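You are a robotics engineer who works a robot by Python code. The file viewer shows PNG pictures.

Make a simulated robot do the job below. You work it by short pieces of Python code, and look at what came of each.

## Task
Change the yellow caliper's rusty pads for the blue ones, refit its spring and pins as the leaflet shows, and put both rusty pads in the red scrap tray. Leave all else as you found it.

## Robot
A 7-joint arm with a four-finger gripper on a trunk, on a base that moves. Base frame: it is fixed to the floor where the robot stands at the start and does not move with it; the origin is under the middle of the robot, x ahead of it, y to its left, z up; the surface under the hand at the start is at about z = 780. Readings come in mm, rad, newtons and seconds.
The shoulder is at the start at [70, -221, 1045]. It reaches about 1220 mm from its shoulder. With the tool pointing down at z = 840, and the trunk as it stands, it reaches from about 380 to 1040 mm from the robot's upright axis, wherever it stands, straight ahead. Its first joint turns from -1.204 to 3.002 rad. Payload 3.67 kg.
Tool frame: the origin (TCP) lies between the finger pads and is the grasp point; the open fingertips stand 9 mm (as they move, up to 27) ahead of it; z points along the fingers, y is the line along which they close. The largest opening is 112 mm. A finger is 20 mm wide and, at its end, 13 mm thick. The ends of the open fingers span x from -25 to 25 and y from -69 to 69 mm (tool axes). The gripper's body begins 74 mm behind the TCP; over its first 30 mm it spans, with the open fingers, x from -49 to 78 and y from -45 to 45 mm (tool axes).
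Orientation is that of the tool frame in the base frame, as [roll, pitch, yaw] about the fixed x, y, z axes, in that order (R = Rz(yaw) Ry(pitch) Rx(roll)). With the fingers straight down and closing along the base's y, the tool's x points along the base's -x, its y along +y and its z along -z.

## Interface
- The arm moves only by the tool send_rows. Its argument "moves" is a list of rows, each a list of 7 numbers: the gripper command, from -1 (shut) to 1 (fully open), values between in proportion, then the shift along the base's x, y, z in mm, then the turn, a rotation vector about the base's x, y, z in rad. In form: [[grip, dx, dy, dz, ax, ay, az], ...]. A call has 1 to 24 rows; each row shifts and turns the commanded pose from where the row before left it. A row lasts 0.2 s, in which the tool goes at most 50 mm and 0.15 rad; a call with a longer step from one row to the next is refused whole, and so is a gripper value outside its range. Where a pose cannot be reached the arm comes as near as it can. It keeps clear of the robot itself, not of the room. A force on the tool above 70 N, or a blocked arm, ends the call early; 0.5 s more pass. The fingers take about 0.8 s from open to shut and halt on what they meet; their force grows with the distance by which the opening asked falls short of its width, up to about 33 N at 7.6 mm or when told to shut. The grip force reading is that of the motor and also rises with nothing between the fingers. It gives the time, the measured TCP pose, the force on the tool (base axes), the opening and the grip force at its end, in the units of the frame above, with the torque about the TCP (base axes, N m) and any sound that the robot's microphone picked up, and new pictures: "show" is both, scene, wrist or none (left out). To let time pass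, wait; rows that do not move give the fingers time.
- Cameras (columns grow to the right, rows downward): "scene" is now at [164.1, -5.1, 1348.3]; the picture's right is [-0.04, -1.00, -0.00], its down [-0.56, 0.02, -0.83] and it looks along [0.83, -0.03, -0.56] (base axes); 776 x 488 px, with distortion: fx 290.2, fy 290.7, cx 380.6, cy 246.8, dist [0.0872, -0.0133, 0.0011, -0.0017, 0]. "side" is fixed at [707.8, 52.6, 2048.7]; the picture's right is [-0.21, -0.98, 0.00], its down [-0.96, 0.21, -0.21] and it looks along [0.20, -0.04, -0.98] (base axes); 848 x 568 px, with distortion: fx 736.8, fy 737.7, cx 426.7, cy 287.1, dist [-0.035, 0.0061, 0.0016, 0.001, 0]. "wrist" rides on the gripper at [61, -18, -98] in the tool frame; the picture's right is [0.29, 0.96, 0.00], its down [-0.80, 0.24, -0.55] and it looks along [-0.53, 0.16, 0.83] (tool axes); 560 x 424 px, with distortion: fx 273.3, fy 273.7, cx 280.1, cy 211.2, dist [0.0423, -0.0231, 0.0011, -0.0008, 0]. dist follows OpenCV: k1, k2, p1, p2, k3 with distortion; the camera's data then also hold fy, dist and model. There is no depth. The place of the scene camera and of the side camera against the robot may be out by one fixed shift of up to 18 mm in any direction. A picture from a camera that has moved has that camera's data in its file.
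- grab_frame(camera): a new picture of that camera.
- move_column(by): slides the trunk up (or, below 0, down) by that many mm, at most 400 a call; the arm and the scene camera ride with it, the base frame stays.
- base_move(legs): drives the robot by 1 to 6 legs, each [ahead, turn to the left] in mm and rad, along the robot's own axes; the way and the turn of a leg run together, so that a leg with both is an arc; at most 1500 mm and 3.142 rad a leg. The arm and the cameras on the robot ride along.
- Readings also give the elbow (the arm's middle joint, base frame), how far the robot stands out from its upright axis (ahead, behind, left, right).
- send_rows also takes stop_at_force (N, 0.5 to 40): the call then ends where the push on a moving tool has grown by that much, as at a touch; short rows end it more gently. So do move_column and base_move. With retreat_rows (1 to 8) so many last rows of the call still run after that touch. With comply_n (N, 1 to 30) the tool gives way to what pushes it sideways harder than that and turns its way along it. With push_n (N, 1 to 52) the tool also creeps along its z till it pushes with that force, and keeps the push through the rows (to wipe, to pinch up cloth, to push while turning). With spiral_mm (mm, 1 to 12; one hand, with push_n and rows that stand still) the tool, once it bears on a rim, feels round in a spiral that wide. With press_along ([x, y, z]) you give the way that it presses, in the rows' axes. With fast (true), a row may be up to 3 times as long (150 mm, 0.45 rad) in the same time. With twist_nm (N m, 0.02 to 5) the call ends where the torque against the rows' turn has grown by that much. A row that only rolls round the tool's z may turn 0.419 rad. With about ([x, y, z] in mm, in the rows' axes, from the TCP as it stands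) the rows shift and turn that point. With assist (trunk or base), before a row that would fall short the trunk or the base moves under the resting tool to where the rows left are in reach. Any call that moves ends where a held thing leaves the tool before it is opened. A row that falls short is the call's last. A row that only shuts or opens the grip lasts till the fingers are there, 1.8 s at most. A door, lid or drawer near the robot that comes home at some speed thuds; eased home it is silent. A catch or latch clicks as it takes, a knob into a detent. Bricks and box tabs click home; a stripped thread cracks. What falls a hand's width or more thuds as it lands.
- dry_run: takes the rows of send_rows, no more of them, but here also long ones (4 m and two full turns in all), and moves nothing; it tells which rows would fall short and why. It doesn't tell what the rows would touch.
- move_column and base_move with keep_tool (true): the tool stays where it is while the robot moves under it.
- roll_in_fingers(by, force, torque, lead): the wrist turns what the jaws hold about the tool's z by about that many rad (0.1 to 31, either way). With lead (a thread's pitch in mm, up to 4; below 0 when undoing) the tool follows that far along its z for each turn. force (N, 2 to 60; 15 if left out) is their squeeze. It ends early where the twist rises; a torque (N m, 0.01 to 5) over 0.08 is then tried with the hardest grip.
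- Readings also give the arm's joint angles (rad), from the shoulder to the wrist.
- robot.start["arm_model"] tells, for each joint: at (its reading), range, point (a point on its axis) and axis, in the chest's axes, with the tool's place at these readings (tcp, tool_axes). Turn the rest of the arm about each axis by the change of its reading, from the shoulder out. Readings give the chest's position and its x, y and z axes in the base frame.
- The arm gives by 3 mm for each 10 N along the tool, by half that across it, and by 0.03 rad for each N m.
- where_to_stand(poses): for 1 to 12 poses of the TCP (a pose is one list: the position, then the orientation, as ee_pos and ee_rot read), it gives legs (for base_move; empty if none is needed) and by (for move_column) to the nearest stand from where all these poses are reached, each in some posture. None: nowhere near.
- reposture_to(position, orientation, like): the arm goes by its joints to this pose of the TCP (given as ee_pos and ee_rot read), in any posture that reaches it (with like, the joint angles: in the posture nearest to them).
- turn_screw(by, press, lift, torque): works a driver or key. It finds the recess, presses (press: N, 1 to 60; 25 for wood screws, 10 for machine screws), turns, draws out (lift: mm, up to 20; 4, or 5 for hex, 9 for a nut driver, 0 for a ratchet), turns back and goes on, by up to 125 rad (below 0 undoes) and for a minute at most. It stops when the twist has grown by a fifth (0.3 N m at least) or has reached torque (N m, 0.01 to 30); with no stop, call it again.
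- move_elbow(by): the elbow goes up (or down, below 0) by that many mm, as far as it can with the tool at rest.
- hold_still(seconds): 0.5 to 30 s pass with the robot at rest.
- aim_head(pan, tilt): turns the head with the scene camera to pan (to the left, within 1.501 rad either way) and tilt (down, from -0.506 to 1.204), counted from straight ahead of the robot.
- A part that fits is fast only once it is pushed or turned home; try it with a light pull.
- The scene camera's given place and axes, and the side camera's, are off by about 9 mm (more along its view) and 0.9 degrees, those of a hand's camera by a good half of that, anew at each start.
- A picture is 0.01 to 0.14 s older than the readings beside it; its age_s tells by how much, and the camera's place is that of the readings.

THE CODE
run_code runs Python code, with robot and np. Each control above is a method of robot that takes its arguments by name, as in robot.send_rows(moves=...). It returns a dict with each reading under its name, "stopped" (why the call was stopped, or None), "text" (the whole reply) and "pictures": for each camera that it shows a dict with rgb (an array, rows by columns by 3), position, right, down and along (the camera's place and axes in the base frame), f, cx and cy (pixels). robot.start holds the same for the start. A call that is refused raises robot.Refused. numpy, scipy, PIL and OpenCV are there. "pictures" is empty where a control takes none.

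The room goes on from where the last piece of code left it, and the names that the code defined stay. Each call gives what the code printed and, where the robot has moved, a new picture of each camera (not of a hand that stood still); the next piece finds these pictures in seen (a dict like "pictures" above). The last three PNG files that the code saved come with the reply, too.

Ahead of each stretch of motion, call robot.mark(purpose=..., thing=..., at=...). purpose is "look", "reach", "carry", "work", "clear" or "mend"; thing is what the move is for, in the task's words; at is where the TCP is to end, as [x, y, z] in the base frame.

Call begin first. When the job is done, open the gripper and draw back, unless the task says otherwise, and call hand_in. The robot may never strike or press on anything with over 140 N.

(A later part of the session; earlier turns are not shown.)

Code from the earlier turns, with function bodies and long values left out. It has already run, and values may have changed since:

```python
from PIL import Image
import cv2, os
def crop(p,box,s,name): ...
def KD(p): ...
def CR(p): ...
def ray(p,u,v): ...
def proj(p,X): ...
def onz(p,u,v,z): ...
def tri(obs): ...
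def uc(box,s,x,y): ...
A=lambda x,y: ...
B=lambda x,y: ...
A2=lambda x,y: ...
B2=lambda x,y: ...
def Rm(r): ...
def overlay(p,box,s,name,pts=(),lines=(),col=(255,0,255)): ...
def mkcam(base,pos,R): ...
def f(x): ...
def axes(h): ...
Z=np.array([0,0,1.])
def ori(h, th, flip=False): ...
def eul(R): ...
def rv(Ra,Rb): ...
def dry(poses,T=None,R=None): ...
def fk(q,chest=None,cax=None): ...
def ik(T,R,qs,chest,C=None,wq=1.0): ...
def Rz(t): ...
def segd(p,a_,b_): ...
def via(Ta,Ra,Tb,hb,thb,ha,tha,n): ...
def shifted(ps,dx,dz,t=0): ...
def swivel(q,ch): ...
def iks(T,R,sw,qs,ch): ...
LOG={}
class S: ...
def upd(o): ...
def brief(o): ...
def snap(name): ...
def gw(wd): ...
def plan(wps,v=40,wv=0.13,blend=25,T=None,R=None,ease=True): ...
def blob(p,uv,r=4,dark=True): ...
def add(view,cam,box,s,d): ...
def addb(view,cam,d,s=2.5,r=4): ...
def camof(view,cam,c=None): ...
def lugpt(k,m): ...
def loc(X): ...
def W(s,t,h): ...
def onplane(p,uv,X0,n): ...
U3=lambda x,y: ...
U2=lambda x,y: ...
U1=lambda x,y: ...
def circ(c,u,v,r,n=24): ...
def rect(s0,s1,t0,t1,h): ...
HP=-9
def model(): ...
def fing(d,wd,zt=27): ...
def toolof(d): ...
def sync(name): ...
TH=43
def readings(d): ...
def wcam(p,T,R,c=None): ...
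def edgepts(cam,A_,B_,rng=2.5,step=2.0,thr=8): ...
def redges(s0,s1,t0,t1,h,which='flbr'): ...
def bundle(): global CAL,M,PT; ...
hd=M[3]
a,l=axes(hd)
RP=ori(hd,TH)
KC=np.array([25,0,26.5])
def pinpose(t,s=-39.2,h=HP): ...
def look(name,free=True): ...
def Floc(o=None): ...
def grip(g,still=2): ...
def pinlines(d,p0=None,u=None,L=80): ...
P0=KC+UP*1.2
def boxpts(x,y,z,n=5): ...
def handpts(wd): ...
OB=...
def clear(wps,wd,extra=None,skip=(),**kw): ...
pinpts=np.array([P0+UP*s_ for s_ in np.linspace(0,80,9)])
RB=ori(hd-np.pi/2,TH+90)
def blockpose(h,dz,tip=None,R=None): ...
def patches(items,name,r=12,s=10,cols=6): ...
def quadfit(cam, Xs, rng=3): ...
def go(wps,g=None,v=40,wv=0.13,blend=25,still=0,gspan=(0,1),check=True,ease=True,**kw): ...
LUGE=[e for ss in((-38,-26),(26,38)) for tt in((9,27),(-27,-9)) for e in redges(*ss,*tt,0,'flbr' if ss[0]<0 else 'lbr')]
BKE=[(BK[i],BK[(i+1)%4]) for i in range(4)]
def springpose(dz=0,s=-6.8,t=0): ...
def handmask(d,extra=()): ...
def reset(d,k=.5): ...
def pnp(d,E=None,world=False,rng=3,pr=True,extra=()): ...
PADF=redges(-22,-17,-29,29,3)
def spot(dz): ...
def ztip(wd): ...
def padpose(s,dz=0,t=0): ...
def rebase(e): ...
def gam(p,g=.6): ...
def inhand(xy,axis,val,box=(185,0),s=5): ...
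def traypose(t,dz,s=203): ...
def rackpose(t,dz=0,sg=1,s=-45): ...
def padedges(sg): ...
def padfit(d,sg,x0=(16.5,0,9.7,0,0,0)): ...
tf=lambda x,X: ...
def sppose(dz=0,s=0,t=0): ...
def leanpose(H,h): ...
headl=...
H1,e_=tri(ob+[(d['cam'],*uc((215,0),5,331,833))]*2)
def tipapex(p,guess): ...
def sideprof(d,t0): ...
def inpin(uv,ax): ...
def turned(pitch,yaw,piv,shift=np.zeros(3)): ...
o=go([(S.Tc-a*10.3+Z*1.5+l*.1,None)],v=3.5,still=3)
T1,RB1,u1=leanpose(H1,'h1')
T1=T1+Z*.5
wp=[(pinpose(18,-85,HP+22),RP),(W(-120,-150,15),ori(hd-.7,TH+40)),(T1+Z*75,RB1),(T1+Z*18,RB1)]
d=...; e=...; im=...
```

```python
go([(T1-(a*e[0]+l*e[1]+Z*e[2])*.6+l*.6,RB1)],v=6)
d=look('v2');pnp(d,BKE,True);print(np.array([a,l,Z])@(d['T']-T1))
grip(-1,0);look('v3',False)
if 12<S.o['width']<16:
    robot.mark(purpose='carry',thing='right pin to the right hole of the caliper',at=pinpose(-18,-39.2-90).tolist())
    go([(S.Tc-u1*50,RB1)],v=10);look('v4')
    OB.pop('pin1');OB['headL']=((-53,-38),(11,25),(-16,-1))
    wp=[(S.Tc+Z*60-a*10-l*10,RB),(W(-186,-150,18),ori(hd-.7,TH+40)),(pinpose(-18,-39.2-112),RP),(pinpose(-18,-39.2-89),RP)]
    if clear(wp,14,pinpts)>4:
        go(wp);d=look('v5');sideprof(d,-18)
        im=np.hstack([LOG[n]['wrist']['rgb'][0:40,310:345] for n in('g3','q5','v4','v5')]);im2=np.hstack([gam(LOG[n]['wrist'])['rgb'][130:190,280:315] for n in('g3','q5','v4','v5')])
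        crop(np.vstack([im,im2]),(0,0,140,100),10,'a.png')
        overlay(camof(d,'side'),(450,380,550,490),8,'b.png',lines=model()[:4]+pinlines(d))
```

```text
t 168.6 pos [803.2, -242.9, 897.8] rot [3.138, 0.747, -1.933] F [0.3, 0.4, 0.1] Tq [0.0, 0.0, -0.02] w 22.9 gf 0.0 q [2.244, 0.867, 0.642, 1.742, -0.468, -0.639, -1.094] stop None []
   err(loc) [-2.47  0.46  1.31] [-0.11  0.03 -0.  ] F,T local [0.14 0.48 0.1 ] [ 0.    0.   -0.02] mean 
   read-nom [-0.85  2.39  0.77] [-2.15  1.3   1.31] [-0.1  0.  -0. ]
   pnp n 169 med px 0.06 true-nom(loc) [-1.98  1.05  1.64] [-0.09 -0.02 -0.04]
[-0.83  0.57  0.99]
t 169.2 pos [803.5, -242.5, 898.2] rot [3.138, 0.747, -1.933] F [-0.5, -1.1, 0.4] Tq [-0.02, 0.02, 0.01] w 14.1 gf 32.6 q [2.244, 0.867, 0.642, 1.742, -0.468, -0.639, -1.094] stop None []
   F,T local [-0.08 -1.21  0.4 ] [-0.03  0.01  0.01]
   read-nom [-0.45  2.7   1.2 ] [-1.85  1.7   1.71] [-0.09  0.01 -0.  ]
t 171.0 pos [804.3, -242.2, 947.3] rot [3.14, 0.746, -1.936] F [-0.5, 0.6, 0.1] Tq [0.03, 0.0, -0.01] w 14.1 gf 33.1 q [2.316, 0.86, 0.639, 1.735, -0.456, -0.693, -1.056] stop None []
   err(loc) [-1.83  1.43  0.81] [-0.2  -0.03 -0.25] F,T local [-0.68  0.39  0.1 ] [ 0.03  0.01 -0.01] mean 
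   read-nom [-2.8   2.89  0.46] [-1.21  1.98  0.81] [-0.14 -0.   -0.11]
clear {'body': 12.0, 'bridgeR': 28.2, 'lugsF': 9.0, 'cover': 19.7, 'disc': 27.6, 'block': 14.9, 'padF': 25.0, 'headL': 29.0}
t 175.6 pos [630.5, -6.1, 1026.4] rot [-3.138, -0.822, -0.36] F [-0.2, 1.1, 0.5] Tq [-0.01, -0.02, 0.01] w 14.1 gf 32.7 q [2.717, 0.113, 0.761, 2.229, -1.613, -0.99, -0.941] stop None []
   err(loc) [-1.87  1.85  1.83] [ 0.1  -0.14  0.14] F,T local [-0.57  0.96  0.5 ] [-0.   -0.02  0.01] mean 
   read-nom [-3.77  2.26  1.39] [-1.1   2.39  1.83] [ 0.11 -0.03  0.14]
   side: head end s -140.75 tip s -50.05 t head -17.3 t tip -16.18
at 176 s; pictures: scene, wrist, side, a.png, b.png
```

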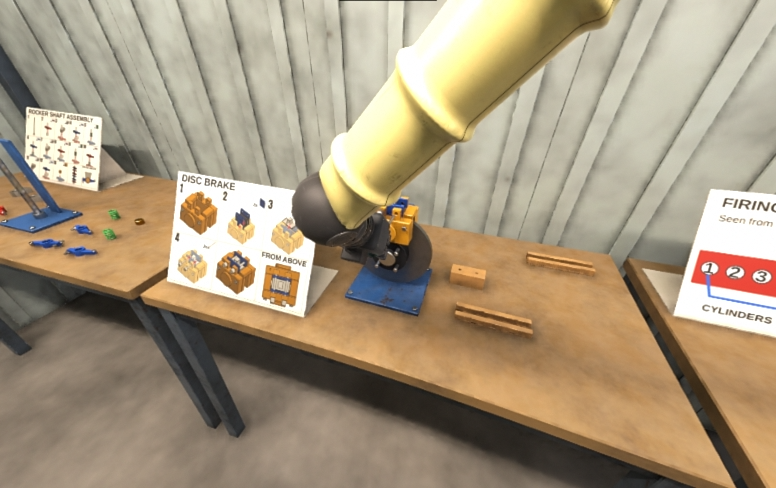

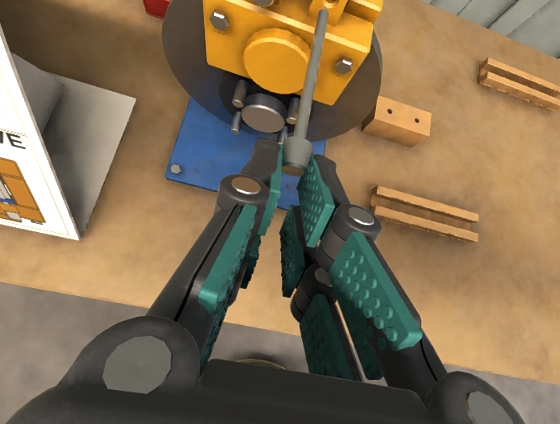

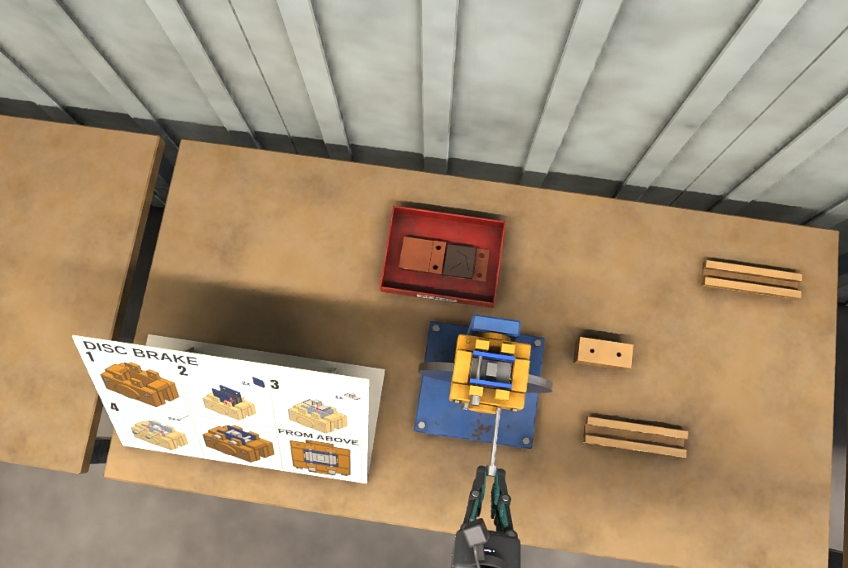

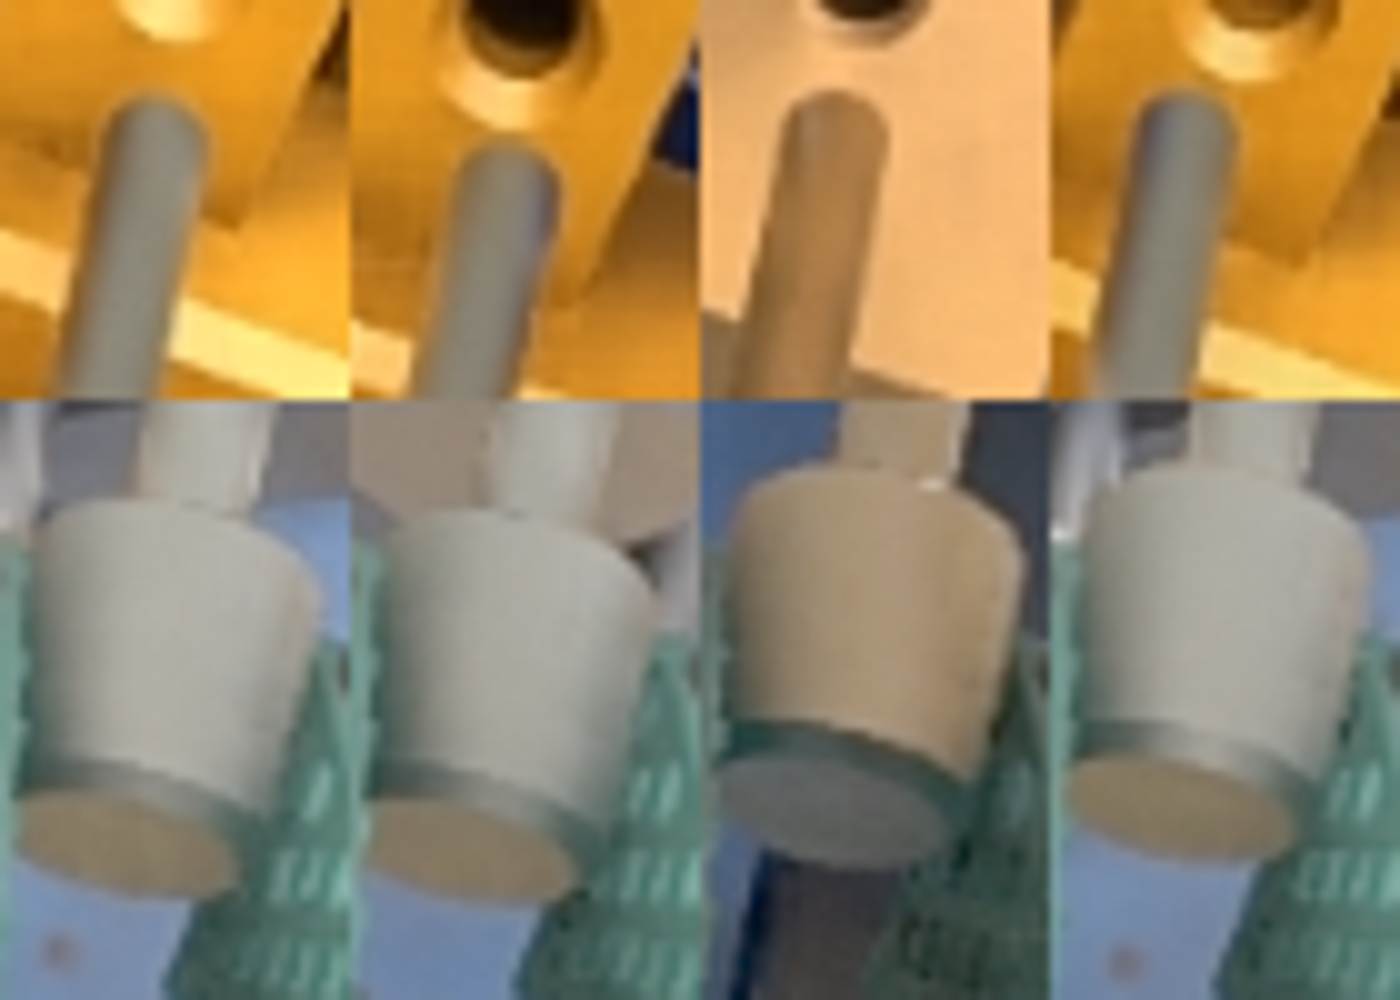

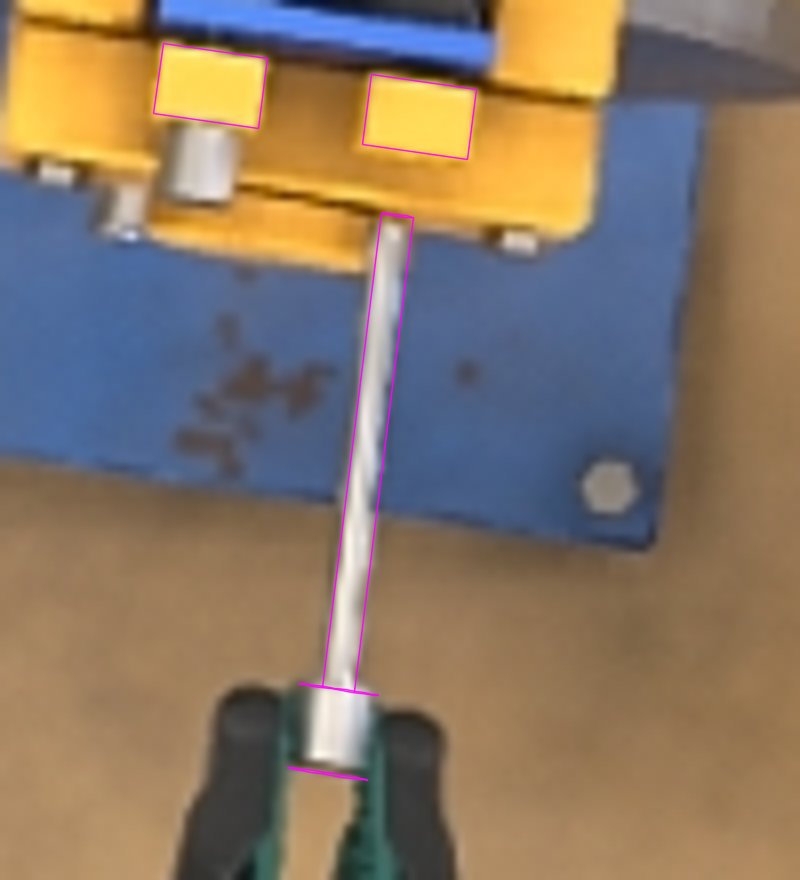

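```python
tipq=inpin((323.1,13.1),79.9);holeq=inpin((330.4,-.9),89.65);headq=inpin((292.6,170.3),-13.1);print(headq,tipq,holeq)
pit=np.degrees((1.2-tipq[2])/79);yaw=np.degrees((tipq[1]-0)/79);print(pit,yaw)
shift=-l*(holeq[1]*.5+.7*.5)+Z*(holeq[2]-1.2);print(np.array([a,l,Z])@shift)
if abs(pit)<2 and np.linalg.norm(shift)<3:
    Tq,Rq=turned(pit,(yaw-.8)/2,P0,shift)
    robot.mark(purpose='work',thing='right pin: push it through the lugs and pads',at=pinpose(-18).tolist())
    o=go([(Tq+a*3,Rq),(Tq+a*20,Rq)],v=2.5,wv=.015,blend=1,stop_at_force=3)
    d=look('v6',False);pnp(d,LUGE[:8]);print(loc(d['T']+d['R']@KC));sideprof(d,-18)
    overlay(d['cam'],(215,0,385,200),5,'a.png',lines=model()[:2])
```

```text
[-13.1    0.     0.93] [79.9  -0.78 -0.34] [89.65  1.44  0.57]
1.1170467003884919 -0.5687707629859474
[-0.   -1.07 -0.63]
t 178.0 pos [650.1, -14.3, 1025.1] rot [-3.129, -0.835, -0.375] F [0.1, -1.1, -0.3] Tq [0.01, 0.04, 0.0] w 14.1 gf 32.6 q [2.705, 0.112, 0.728, 2.208, -1.644, -0.979, -0.932] stop None []
   err(loc) [-0.65  1.69  1.89] [0.54 0.08 0.35] F,T local [ 0.48 -0.99 -0.3 ] [-0.    0.04  0.  ] mean 
   read-nom [-1.34  1.41 -0.08] [-0.01  1.81  1.89] [0.54 0.12 0.34]
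   pnp n 24 med px 0.08 true-nom(loc) [-1.57  0.46  0.1 ] [0.46 0.31 0.33]
[-109.76  -18.4    -9.74]
   side: head end s -120.36 tip s -25.06 t head -18.3 t tip -18.95
at 178 s; pictures: scene, wrist, side, a.png
```

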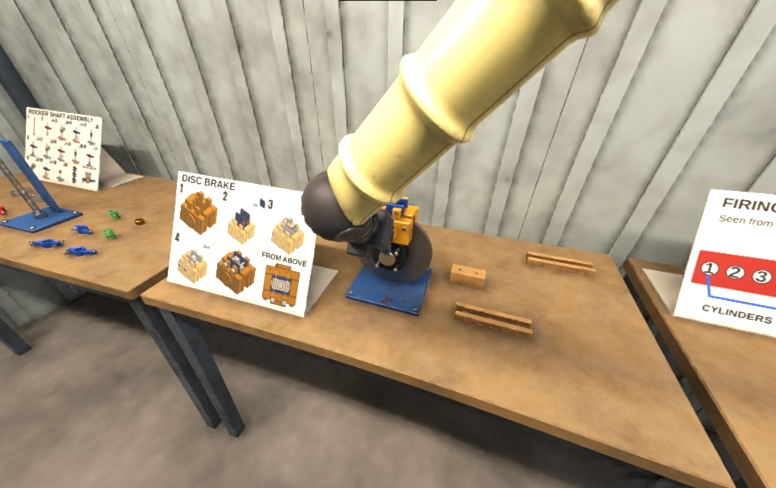

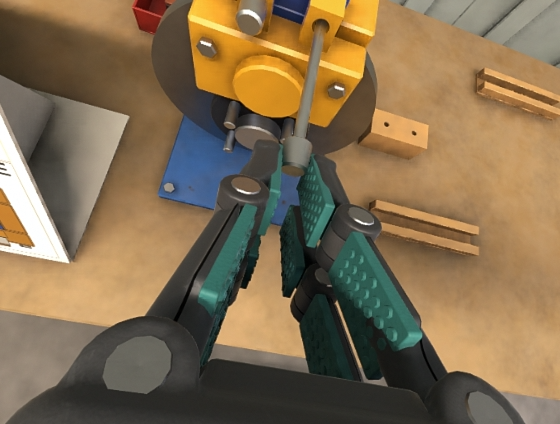

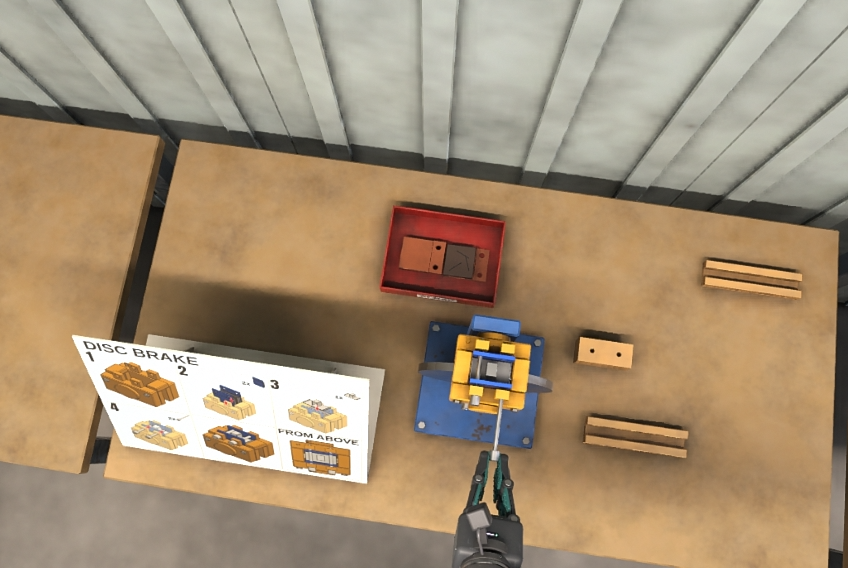

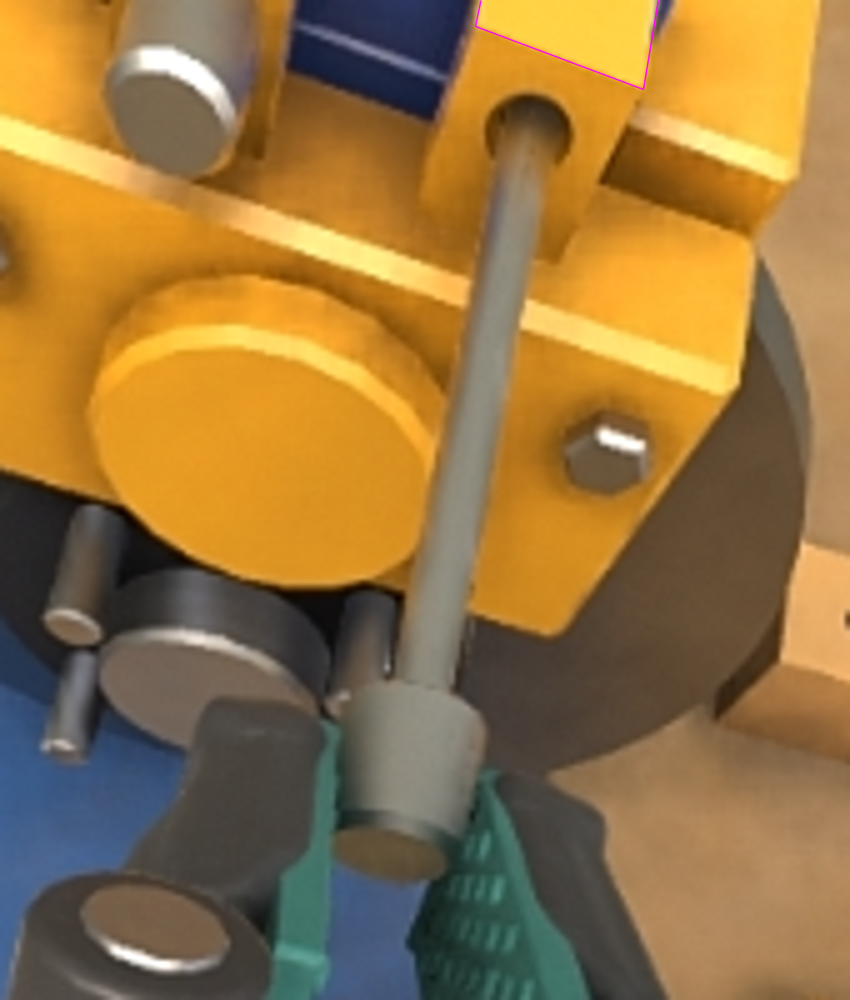

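```python
o=go([(S.Tc+a*20+l*.2,None),(S.Tc+a*68+l*.2-Z*.8,None)],v=4.5,blend=2,stop_at_force=14)
d=look('v7',False);pnp(d,LUGE+PADF);k=loc(d['T']+d['R']@KC);print(k)
overlay(gam(d['cam']),(195,0,385,200),5,'a.png',lines=model()[:4])
```

```text
t 181.8 pos [710.0, -37.4, 1024.0] rot [-3.131, -0.838, -0.376] F [-8.3, 1.0, -0.6] Tq [0.0, 0.03, -0.05] w 14.1 gf 32.9 q [2.644, 0.141, 0.665, 2.11, -1.689, -0.948, -1.016] stop None []
   err(loc) [-4.45  0.96  1.59] [ 0.41 -0.05  0.2 ] F,T local [-8.12 -1.99 -0.6 ] [-0.01  0.03 -0.05] mean 
   read-nom [-3.63  3.35  2.21] [-3.83  2.46  1.59] [ 0.38 -0.08  0.29]
   pnp n 279 med px 0.16 true-nom(loc) [-4.31  0.98  1.12] [0.42 0.09 0.25]
[-44.51 -17.72  -9.4 ]
at 182 s; pictures: scene, wrist, side, a.png
```

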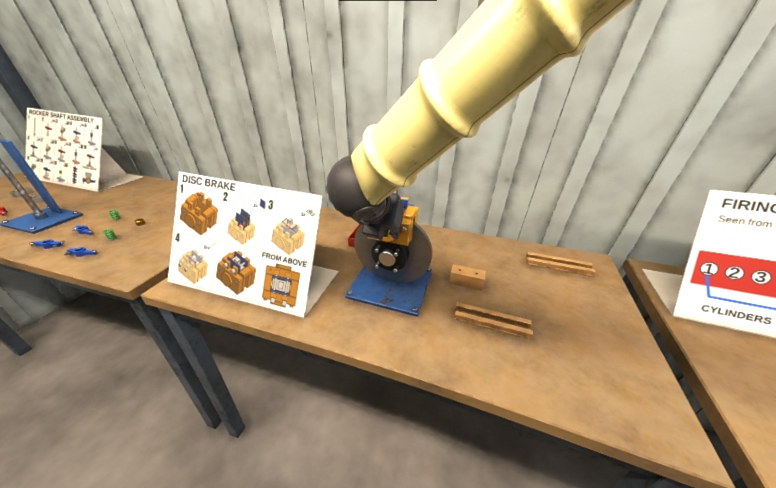

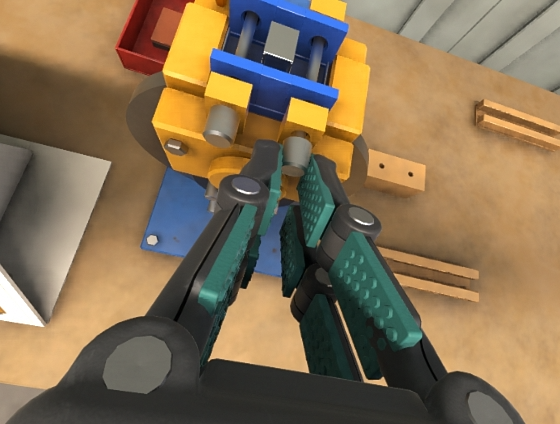

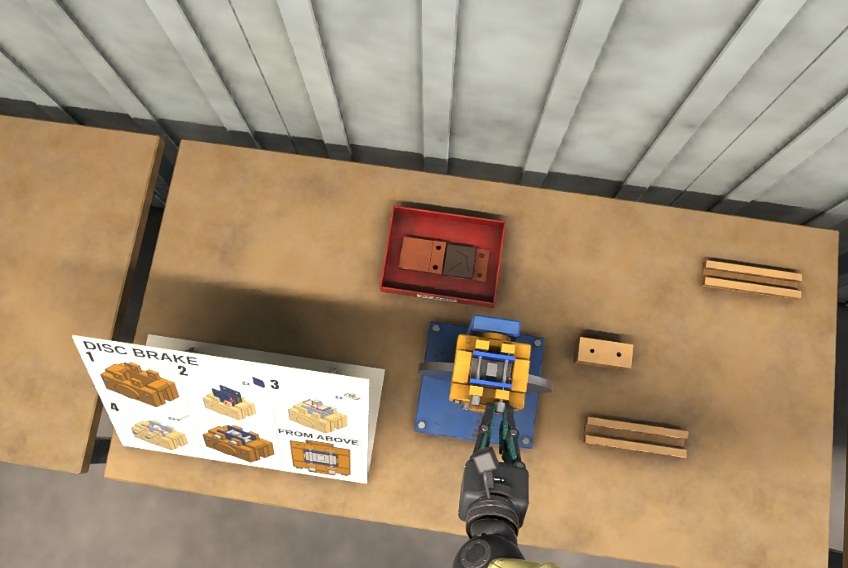

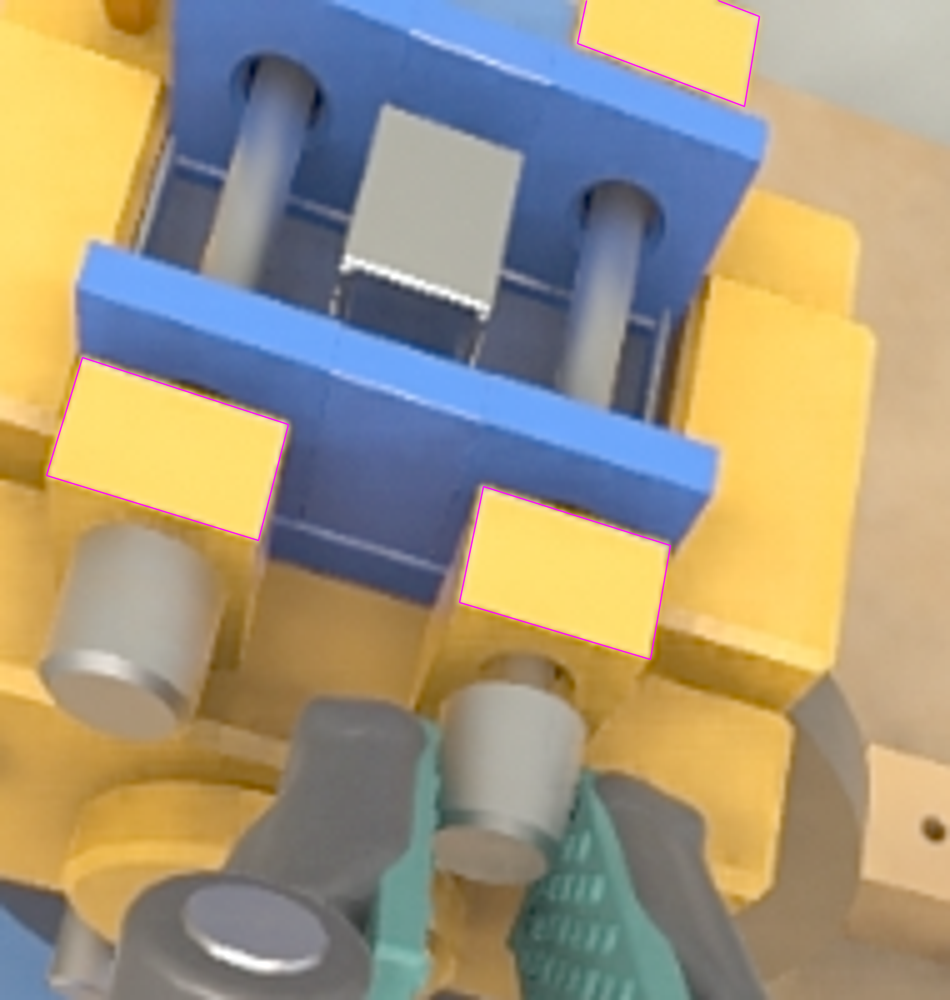

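```python
o=go([(S.Tc+a*8.5-Z*1.2-l*.4,None)],v=2.5,still=2)
d=look('v8',False);e=np.array([a,l,Z])@pnp(d,LUGE+PADF);print(loc(d['T']+d['R']@KC))
im=np.hstack([gam(LOG[n]['wrist'])['rgb'][70:190,190:335] for n in('g1','v8')]);crop(im,(0,0,290,120),5,'a.png')
im=np.hstack([LOG[n]['side']['rgb'][325:420,450:535] for n in('g1','v8')]);crop(im,(0,0,170,95),8,'b.png')
```

```text
t 183.2 pos [713.7, -38.6, 1023.7] rot [-3.131, -0.84, -0.377] F [-19.9, 3.3, 1.1] Tq [-0.01, -0.06, -0.13] w 14.1 gf 32.7 q [2.641, 0.14, 0.658, 2.1, -1.689, -0.944, -1.021] stop None ['heard: snap']
   err(loc) [-9.07  1.54  2.49] [ 0.37 -0.16  0.15] F,T local [-19.79  -3.92   1.1 ] [ 0.01 -0.06 -0.13] mean [-18.45  -2.75   1.28]
   read-nom [-7.22  5.02  1.26] [-7.94  4.63  2.49] [ 0.37 -0.07  0.12]
   pnp n 297 med px 0.17 true-nom(loc) [-8.18  1.47  2.26] [0.4  0.04 0.08]
[-39.87 -17.74  -9.42]
at 183 s; pictures: scene, wrist, side, a.png, b.png
```

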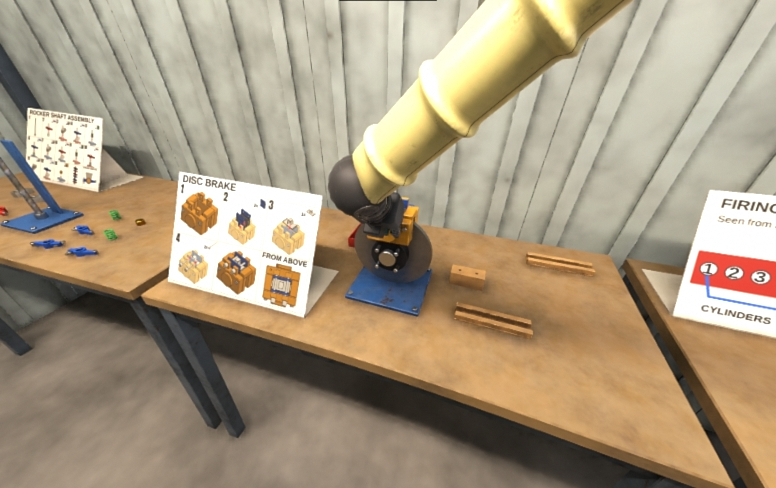

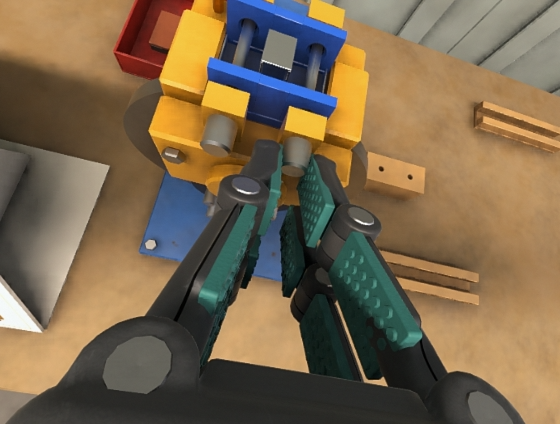

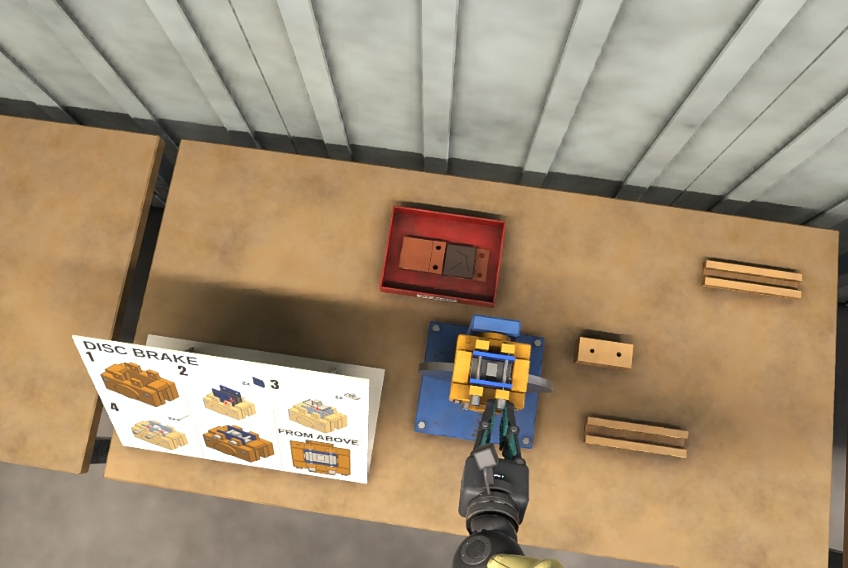

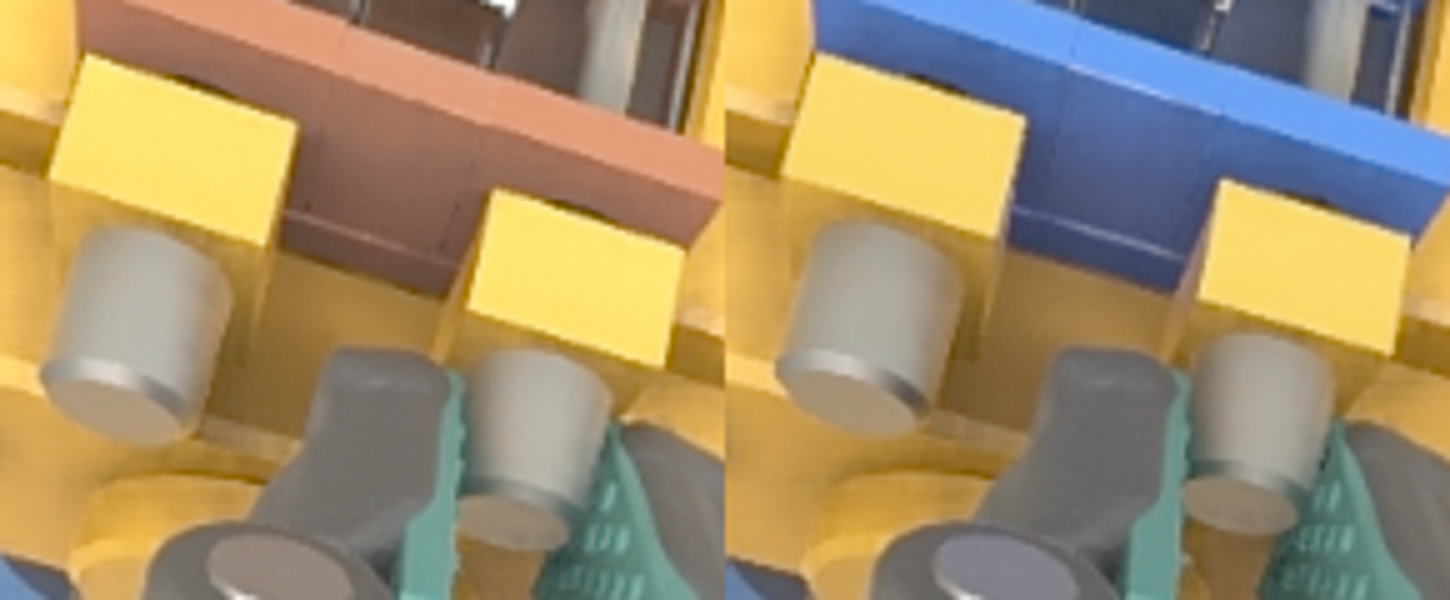

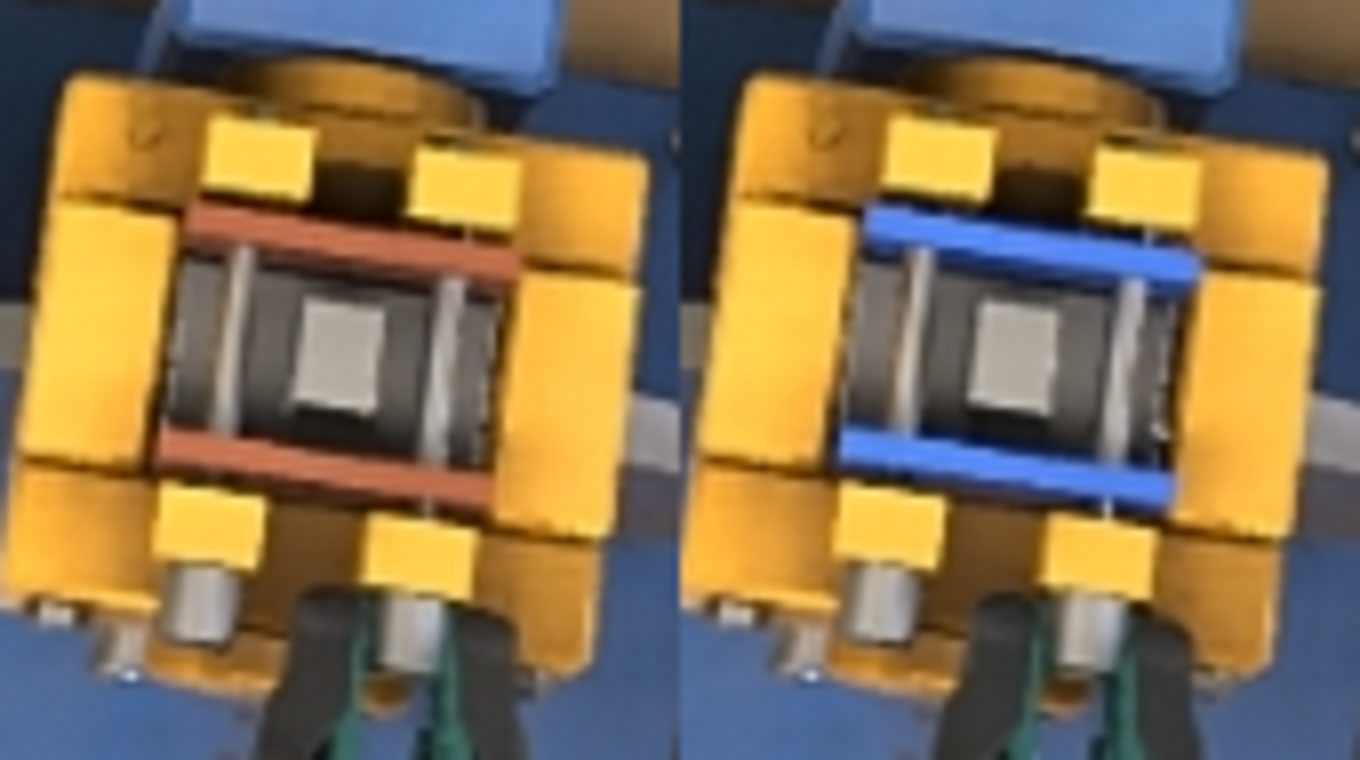

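```python
robot.mark(purpose='work',thing='right pin: light pull to check it holds',at=(S.Tc-a*8.4+Z*2).tolist())
o=go([(S.Tc-a*8.4+Z*2.0+l*.7,None)],v=3.5,still=3)
d=look('v9',False);pnp(d,LUGE+PADF);print(loc(d['T']+d['R']@KC))
im=np.hstack([gam(LOG[n]['wrist'])['rgb'][70:190,190:335] for n in('v8','v9')]);crop(im,(0,0,290,120),5,'a.png')
```

```text
t 184.7 pos [713.7, -38.6, 1023.7] rot [-3.132, -0.838, -0.378] F [2.3, -2.9, 0.9] Tq [0.01, -0.02, -0.07] w 14.1 gf 32.3 q [2.644, 0.138, 0.658, 2.101, -1.686, -0.944, -1.019] stop None []
   err(loc) [-0.67  0.84  0.49] [ 0.37 -0.04  0.05] F,T local [ 3.17 -1.9   0.9 ] [ 0.02 -0.02 -0.07] mean [ 2.93 -1.71  0.27]
   read-nom [ 0.38  1.45 -0.68] [-0.33  1.02  0.49] [0.39 0.01 0.04]
   pnp n 295 med px 0.17 true-nom(loc) [0.17 0.83 0.39] [0.39 0.14 0.  ]
[-39.93 -17.73  -9.35]
at 185 s; pictures: scene, wrist, side, a.png
```

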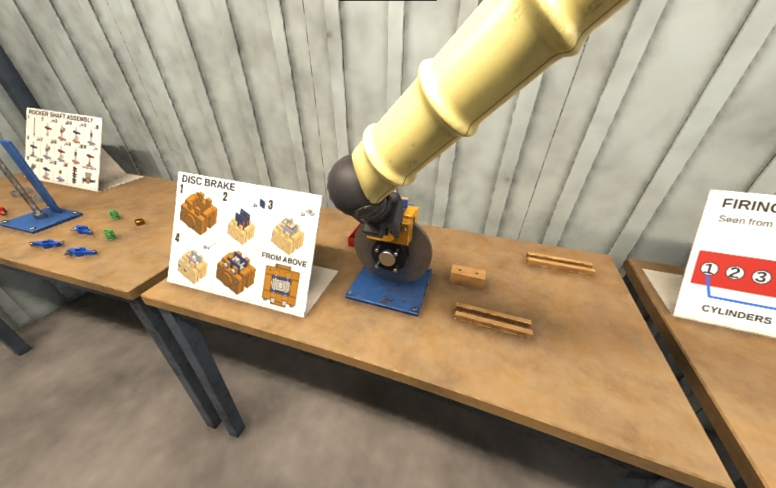

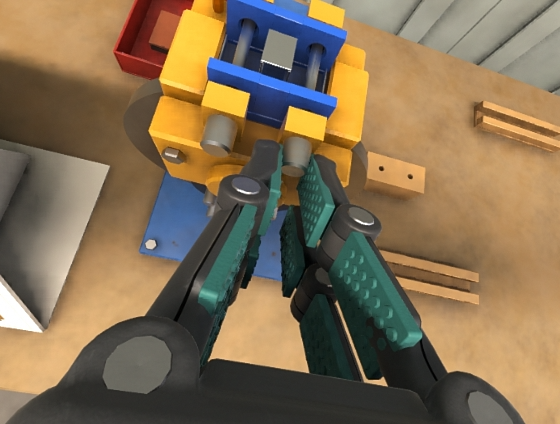

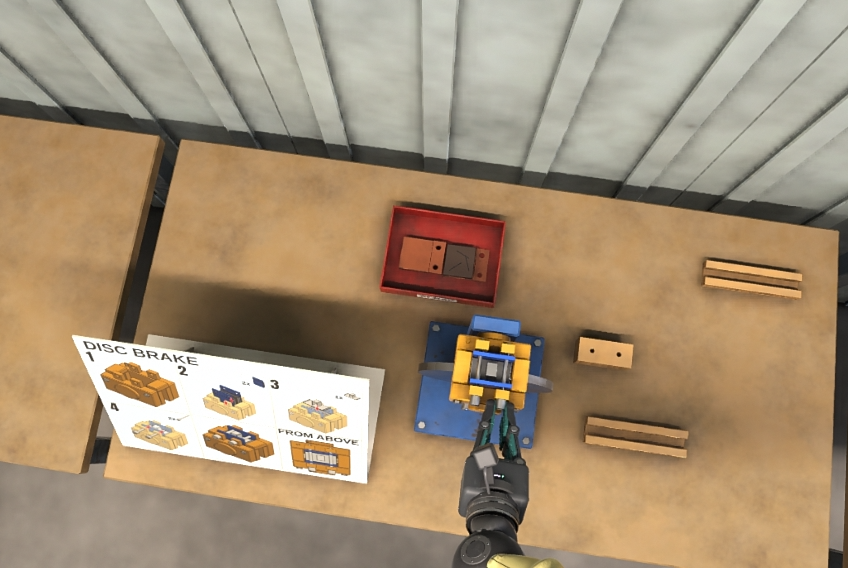

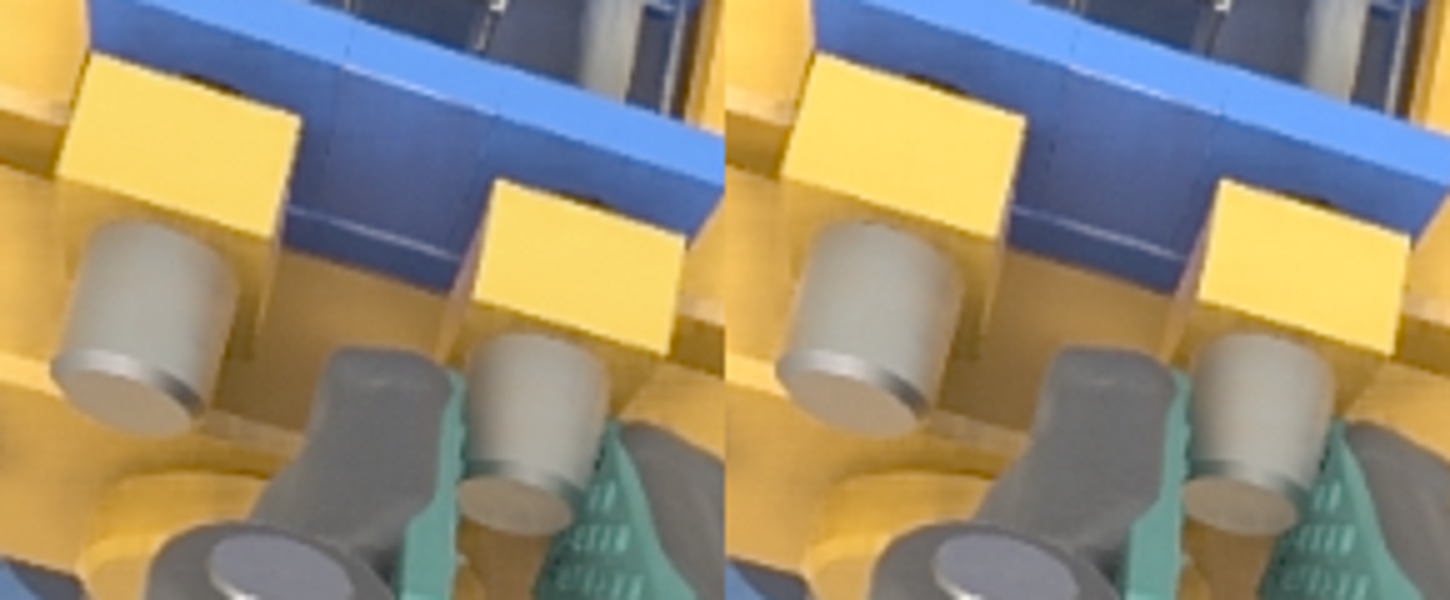

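```python
END=W(-170,-150,110)
robot.mark(purpose='clear',thing='right pin and caliper',at=END.tolist())
grip(gw(21),0)
go([(S.Tc-a*50+Z*42,None),(END,ori(hd,55))],g=1.0,gspan=(.5,1),v=30)
d=look('end')
im=np.hstack([LOG[n]['side']['rgb'][315:425,440:545] for n in('start','end')]);crop(im,(0,0,210,110),7,'a.png')
im=np.hstack([LOG[n]['scene']['rgb'][185:260,355:430] for n in('start','end')]);crop(im,(0,0,150,75),9,'b.png')
A_=cv2.GaussianBlur(LOG['start']['side']['rgb'],(3,3),0).astype(float);B_=cv2.GaussianBlur(d['side']['rgb'],(3,3),0).astype(float)
Image.fromarray(np.clip(abs(A_-B_*A_.mean()/B_.mean())*3,0,255).astype(np.uint8)).save('c.png')
```

```text
t 185.6 pos [714.0, -36.6, 1024.5] rot [-3.132, -0.838, -0.378] F [0.9, -0.5, 0.2] Tq [0.03, 0.04, 0.0] w 20.4 gf 0.1 q [2.644, 0.136, 0.66, 2.103, -1.684, -0.944, -1.018] stop None []
   F,T local [ 1.02 -0.15  0.2 ] [0.01 0.05 0.  ]
t 187.8 pos [579.9, -129.7, 1142.8] rot [-3.137, -0.606, -0.359] F [-0.6, -0.2, 0.1] Tq [0.0, 0.0, -0.03] w 112.0 gf 0.1 q [2.712, 0.66, 0.986, 2.25, -1.372, -1.333, -1.424] stop None []
   err(loc) [-0.35  0.35 -0.98] [0.3  0.19 0.19] F,T local [-0.49 -0.4   0.1 ] [ 0.    0.   -0.03] mean 
   read-nom [-0.71  0.28  0.21] [-0.2   0.45 -0.98] [0.37 0.21 0.31]
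at 188 s; pictures: scene, wrist, side, a.png, b.png, c.png
```

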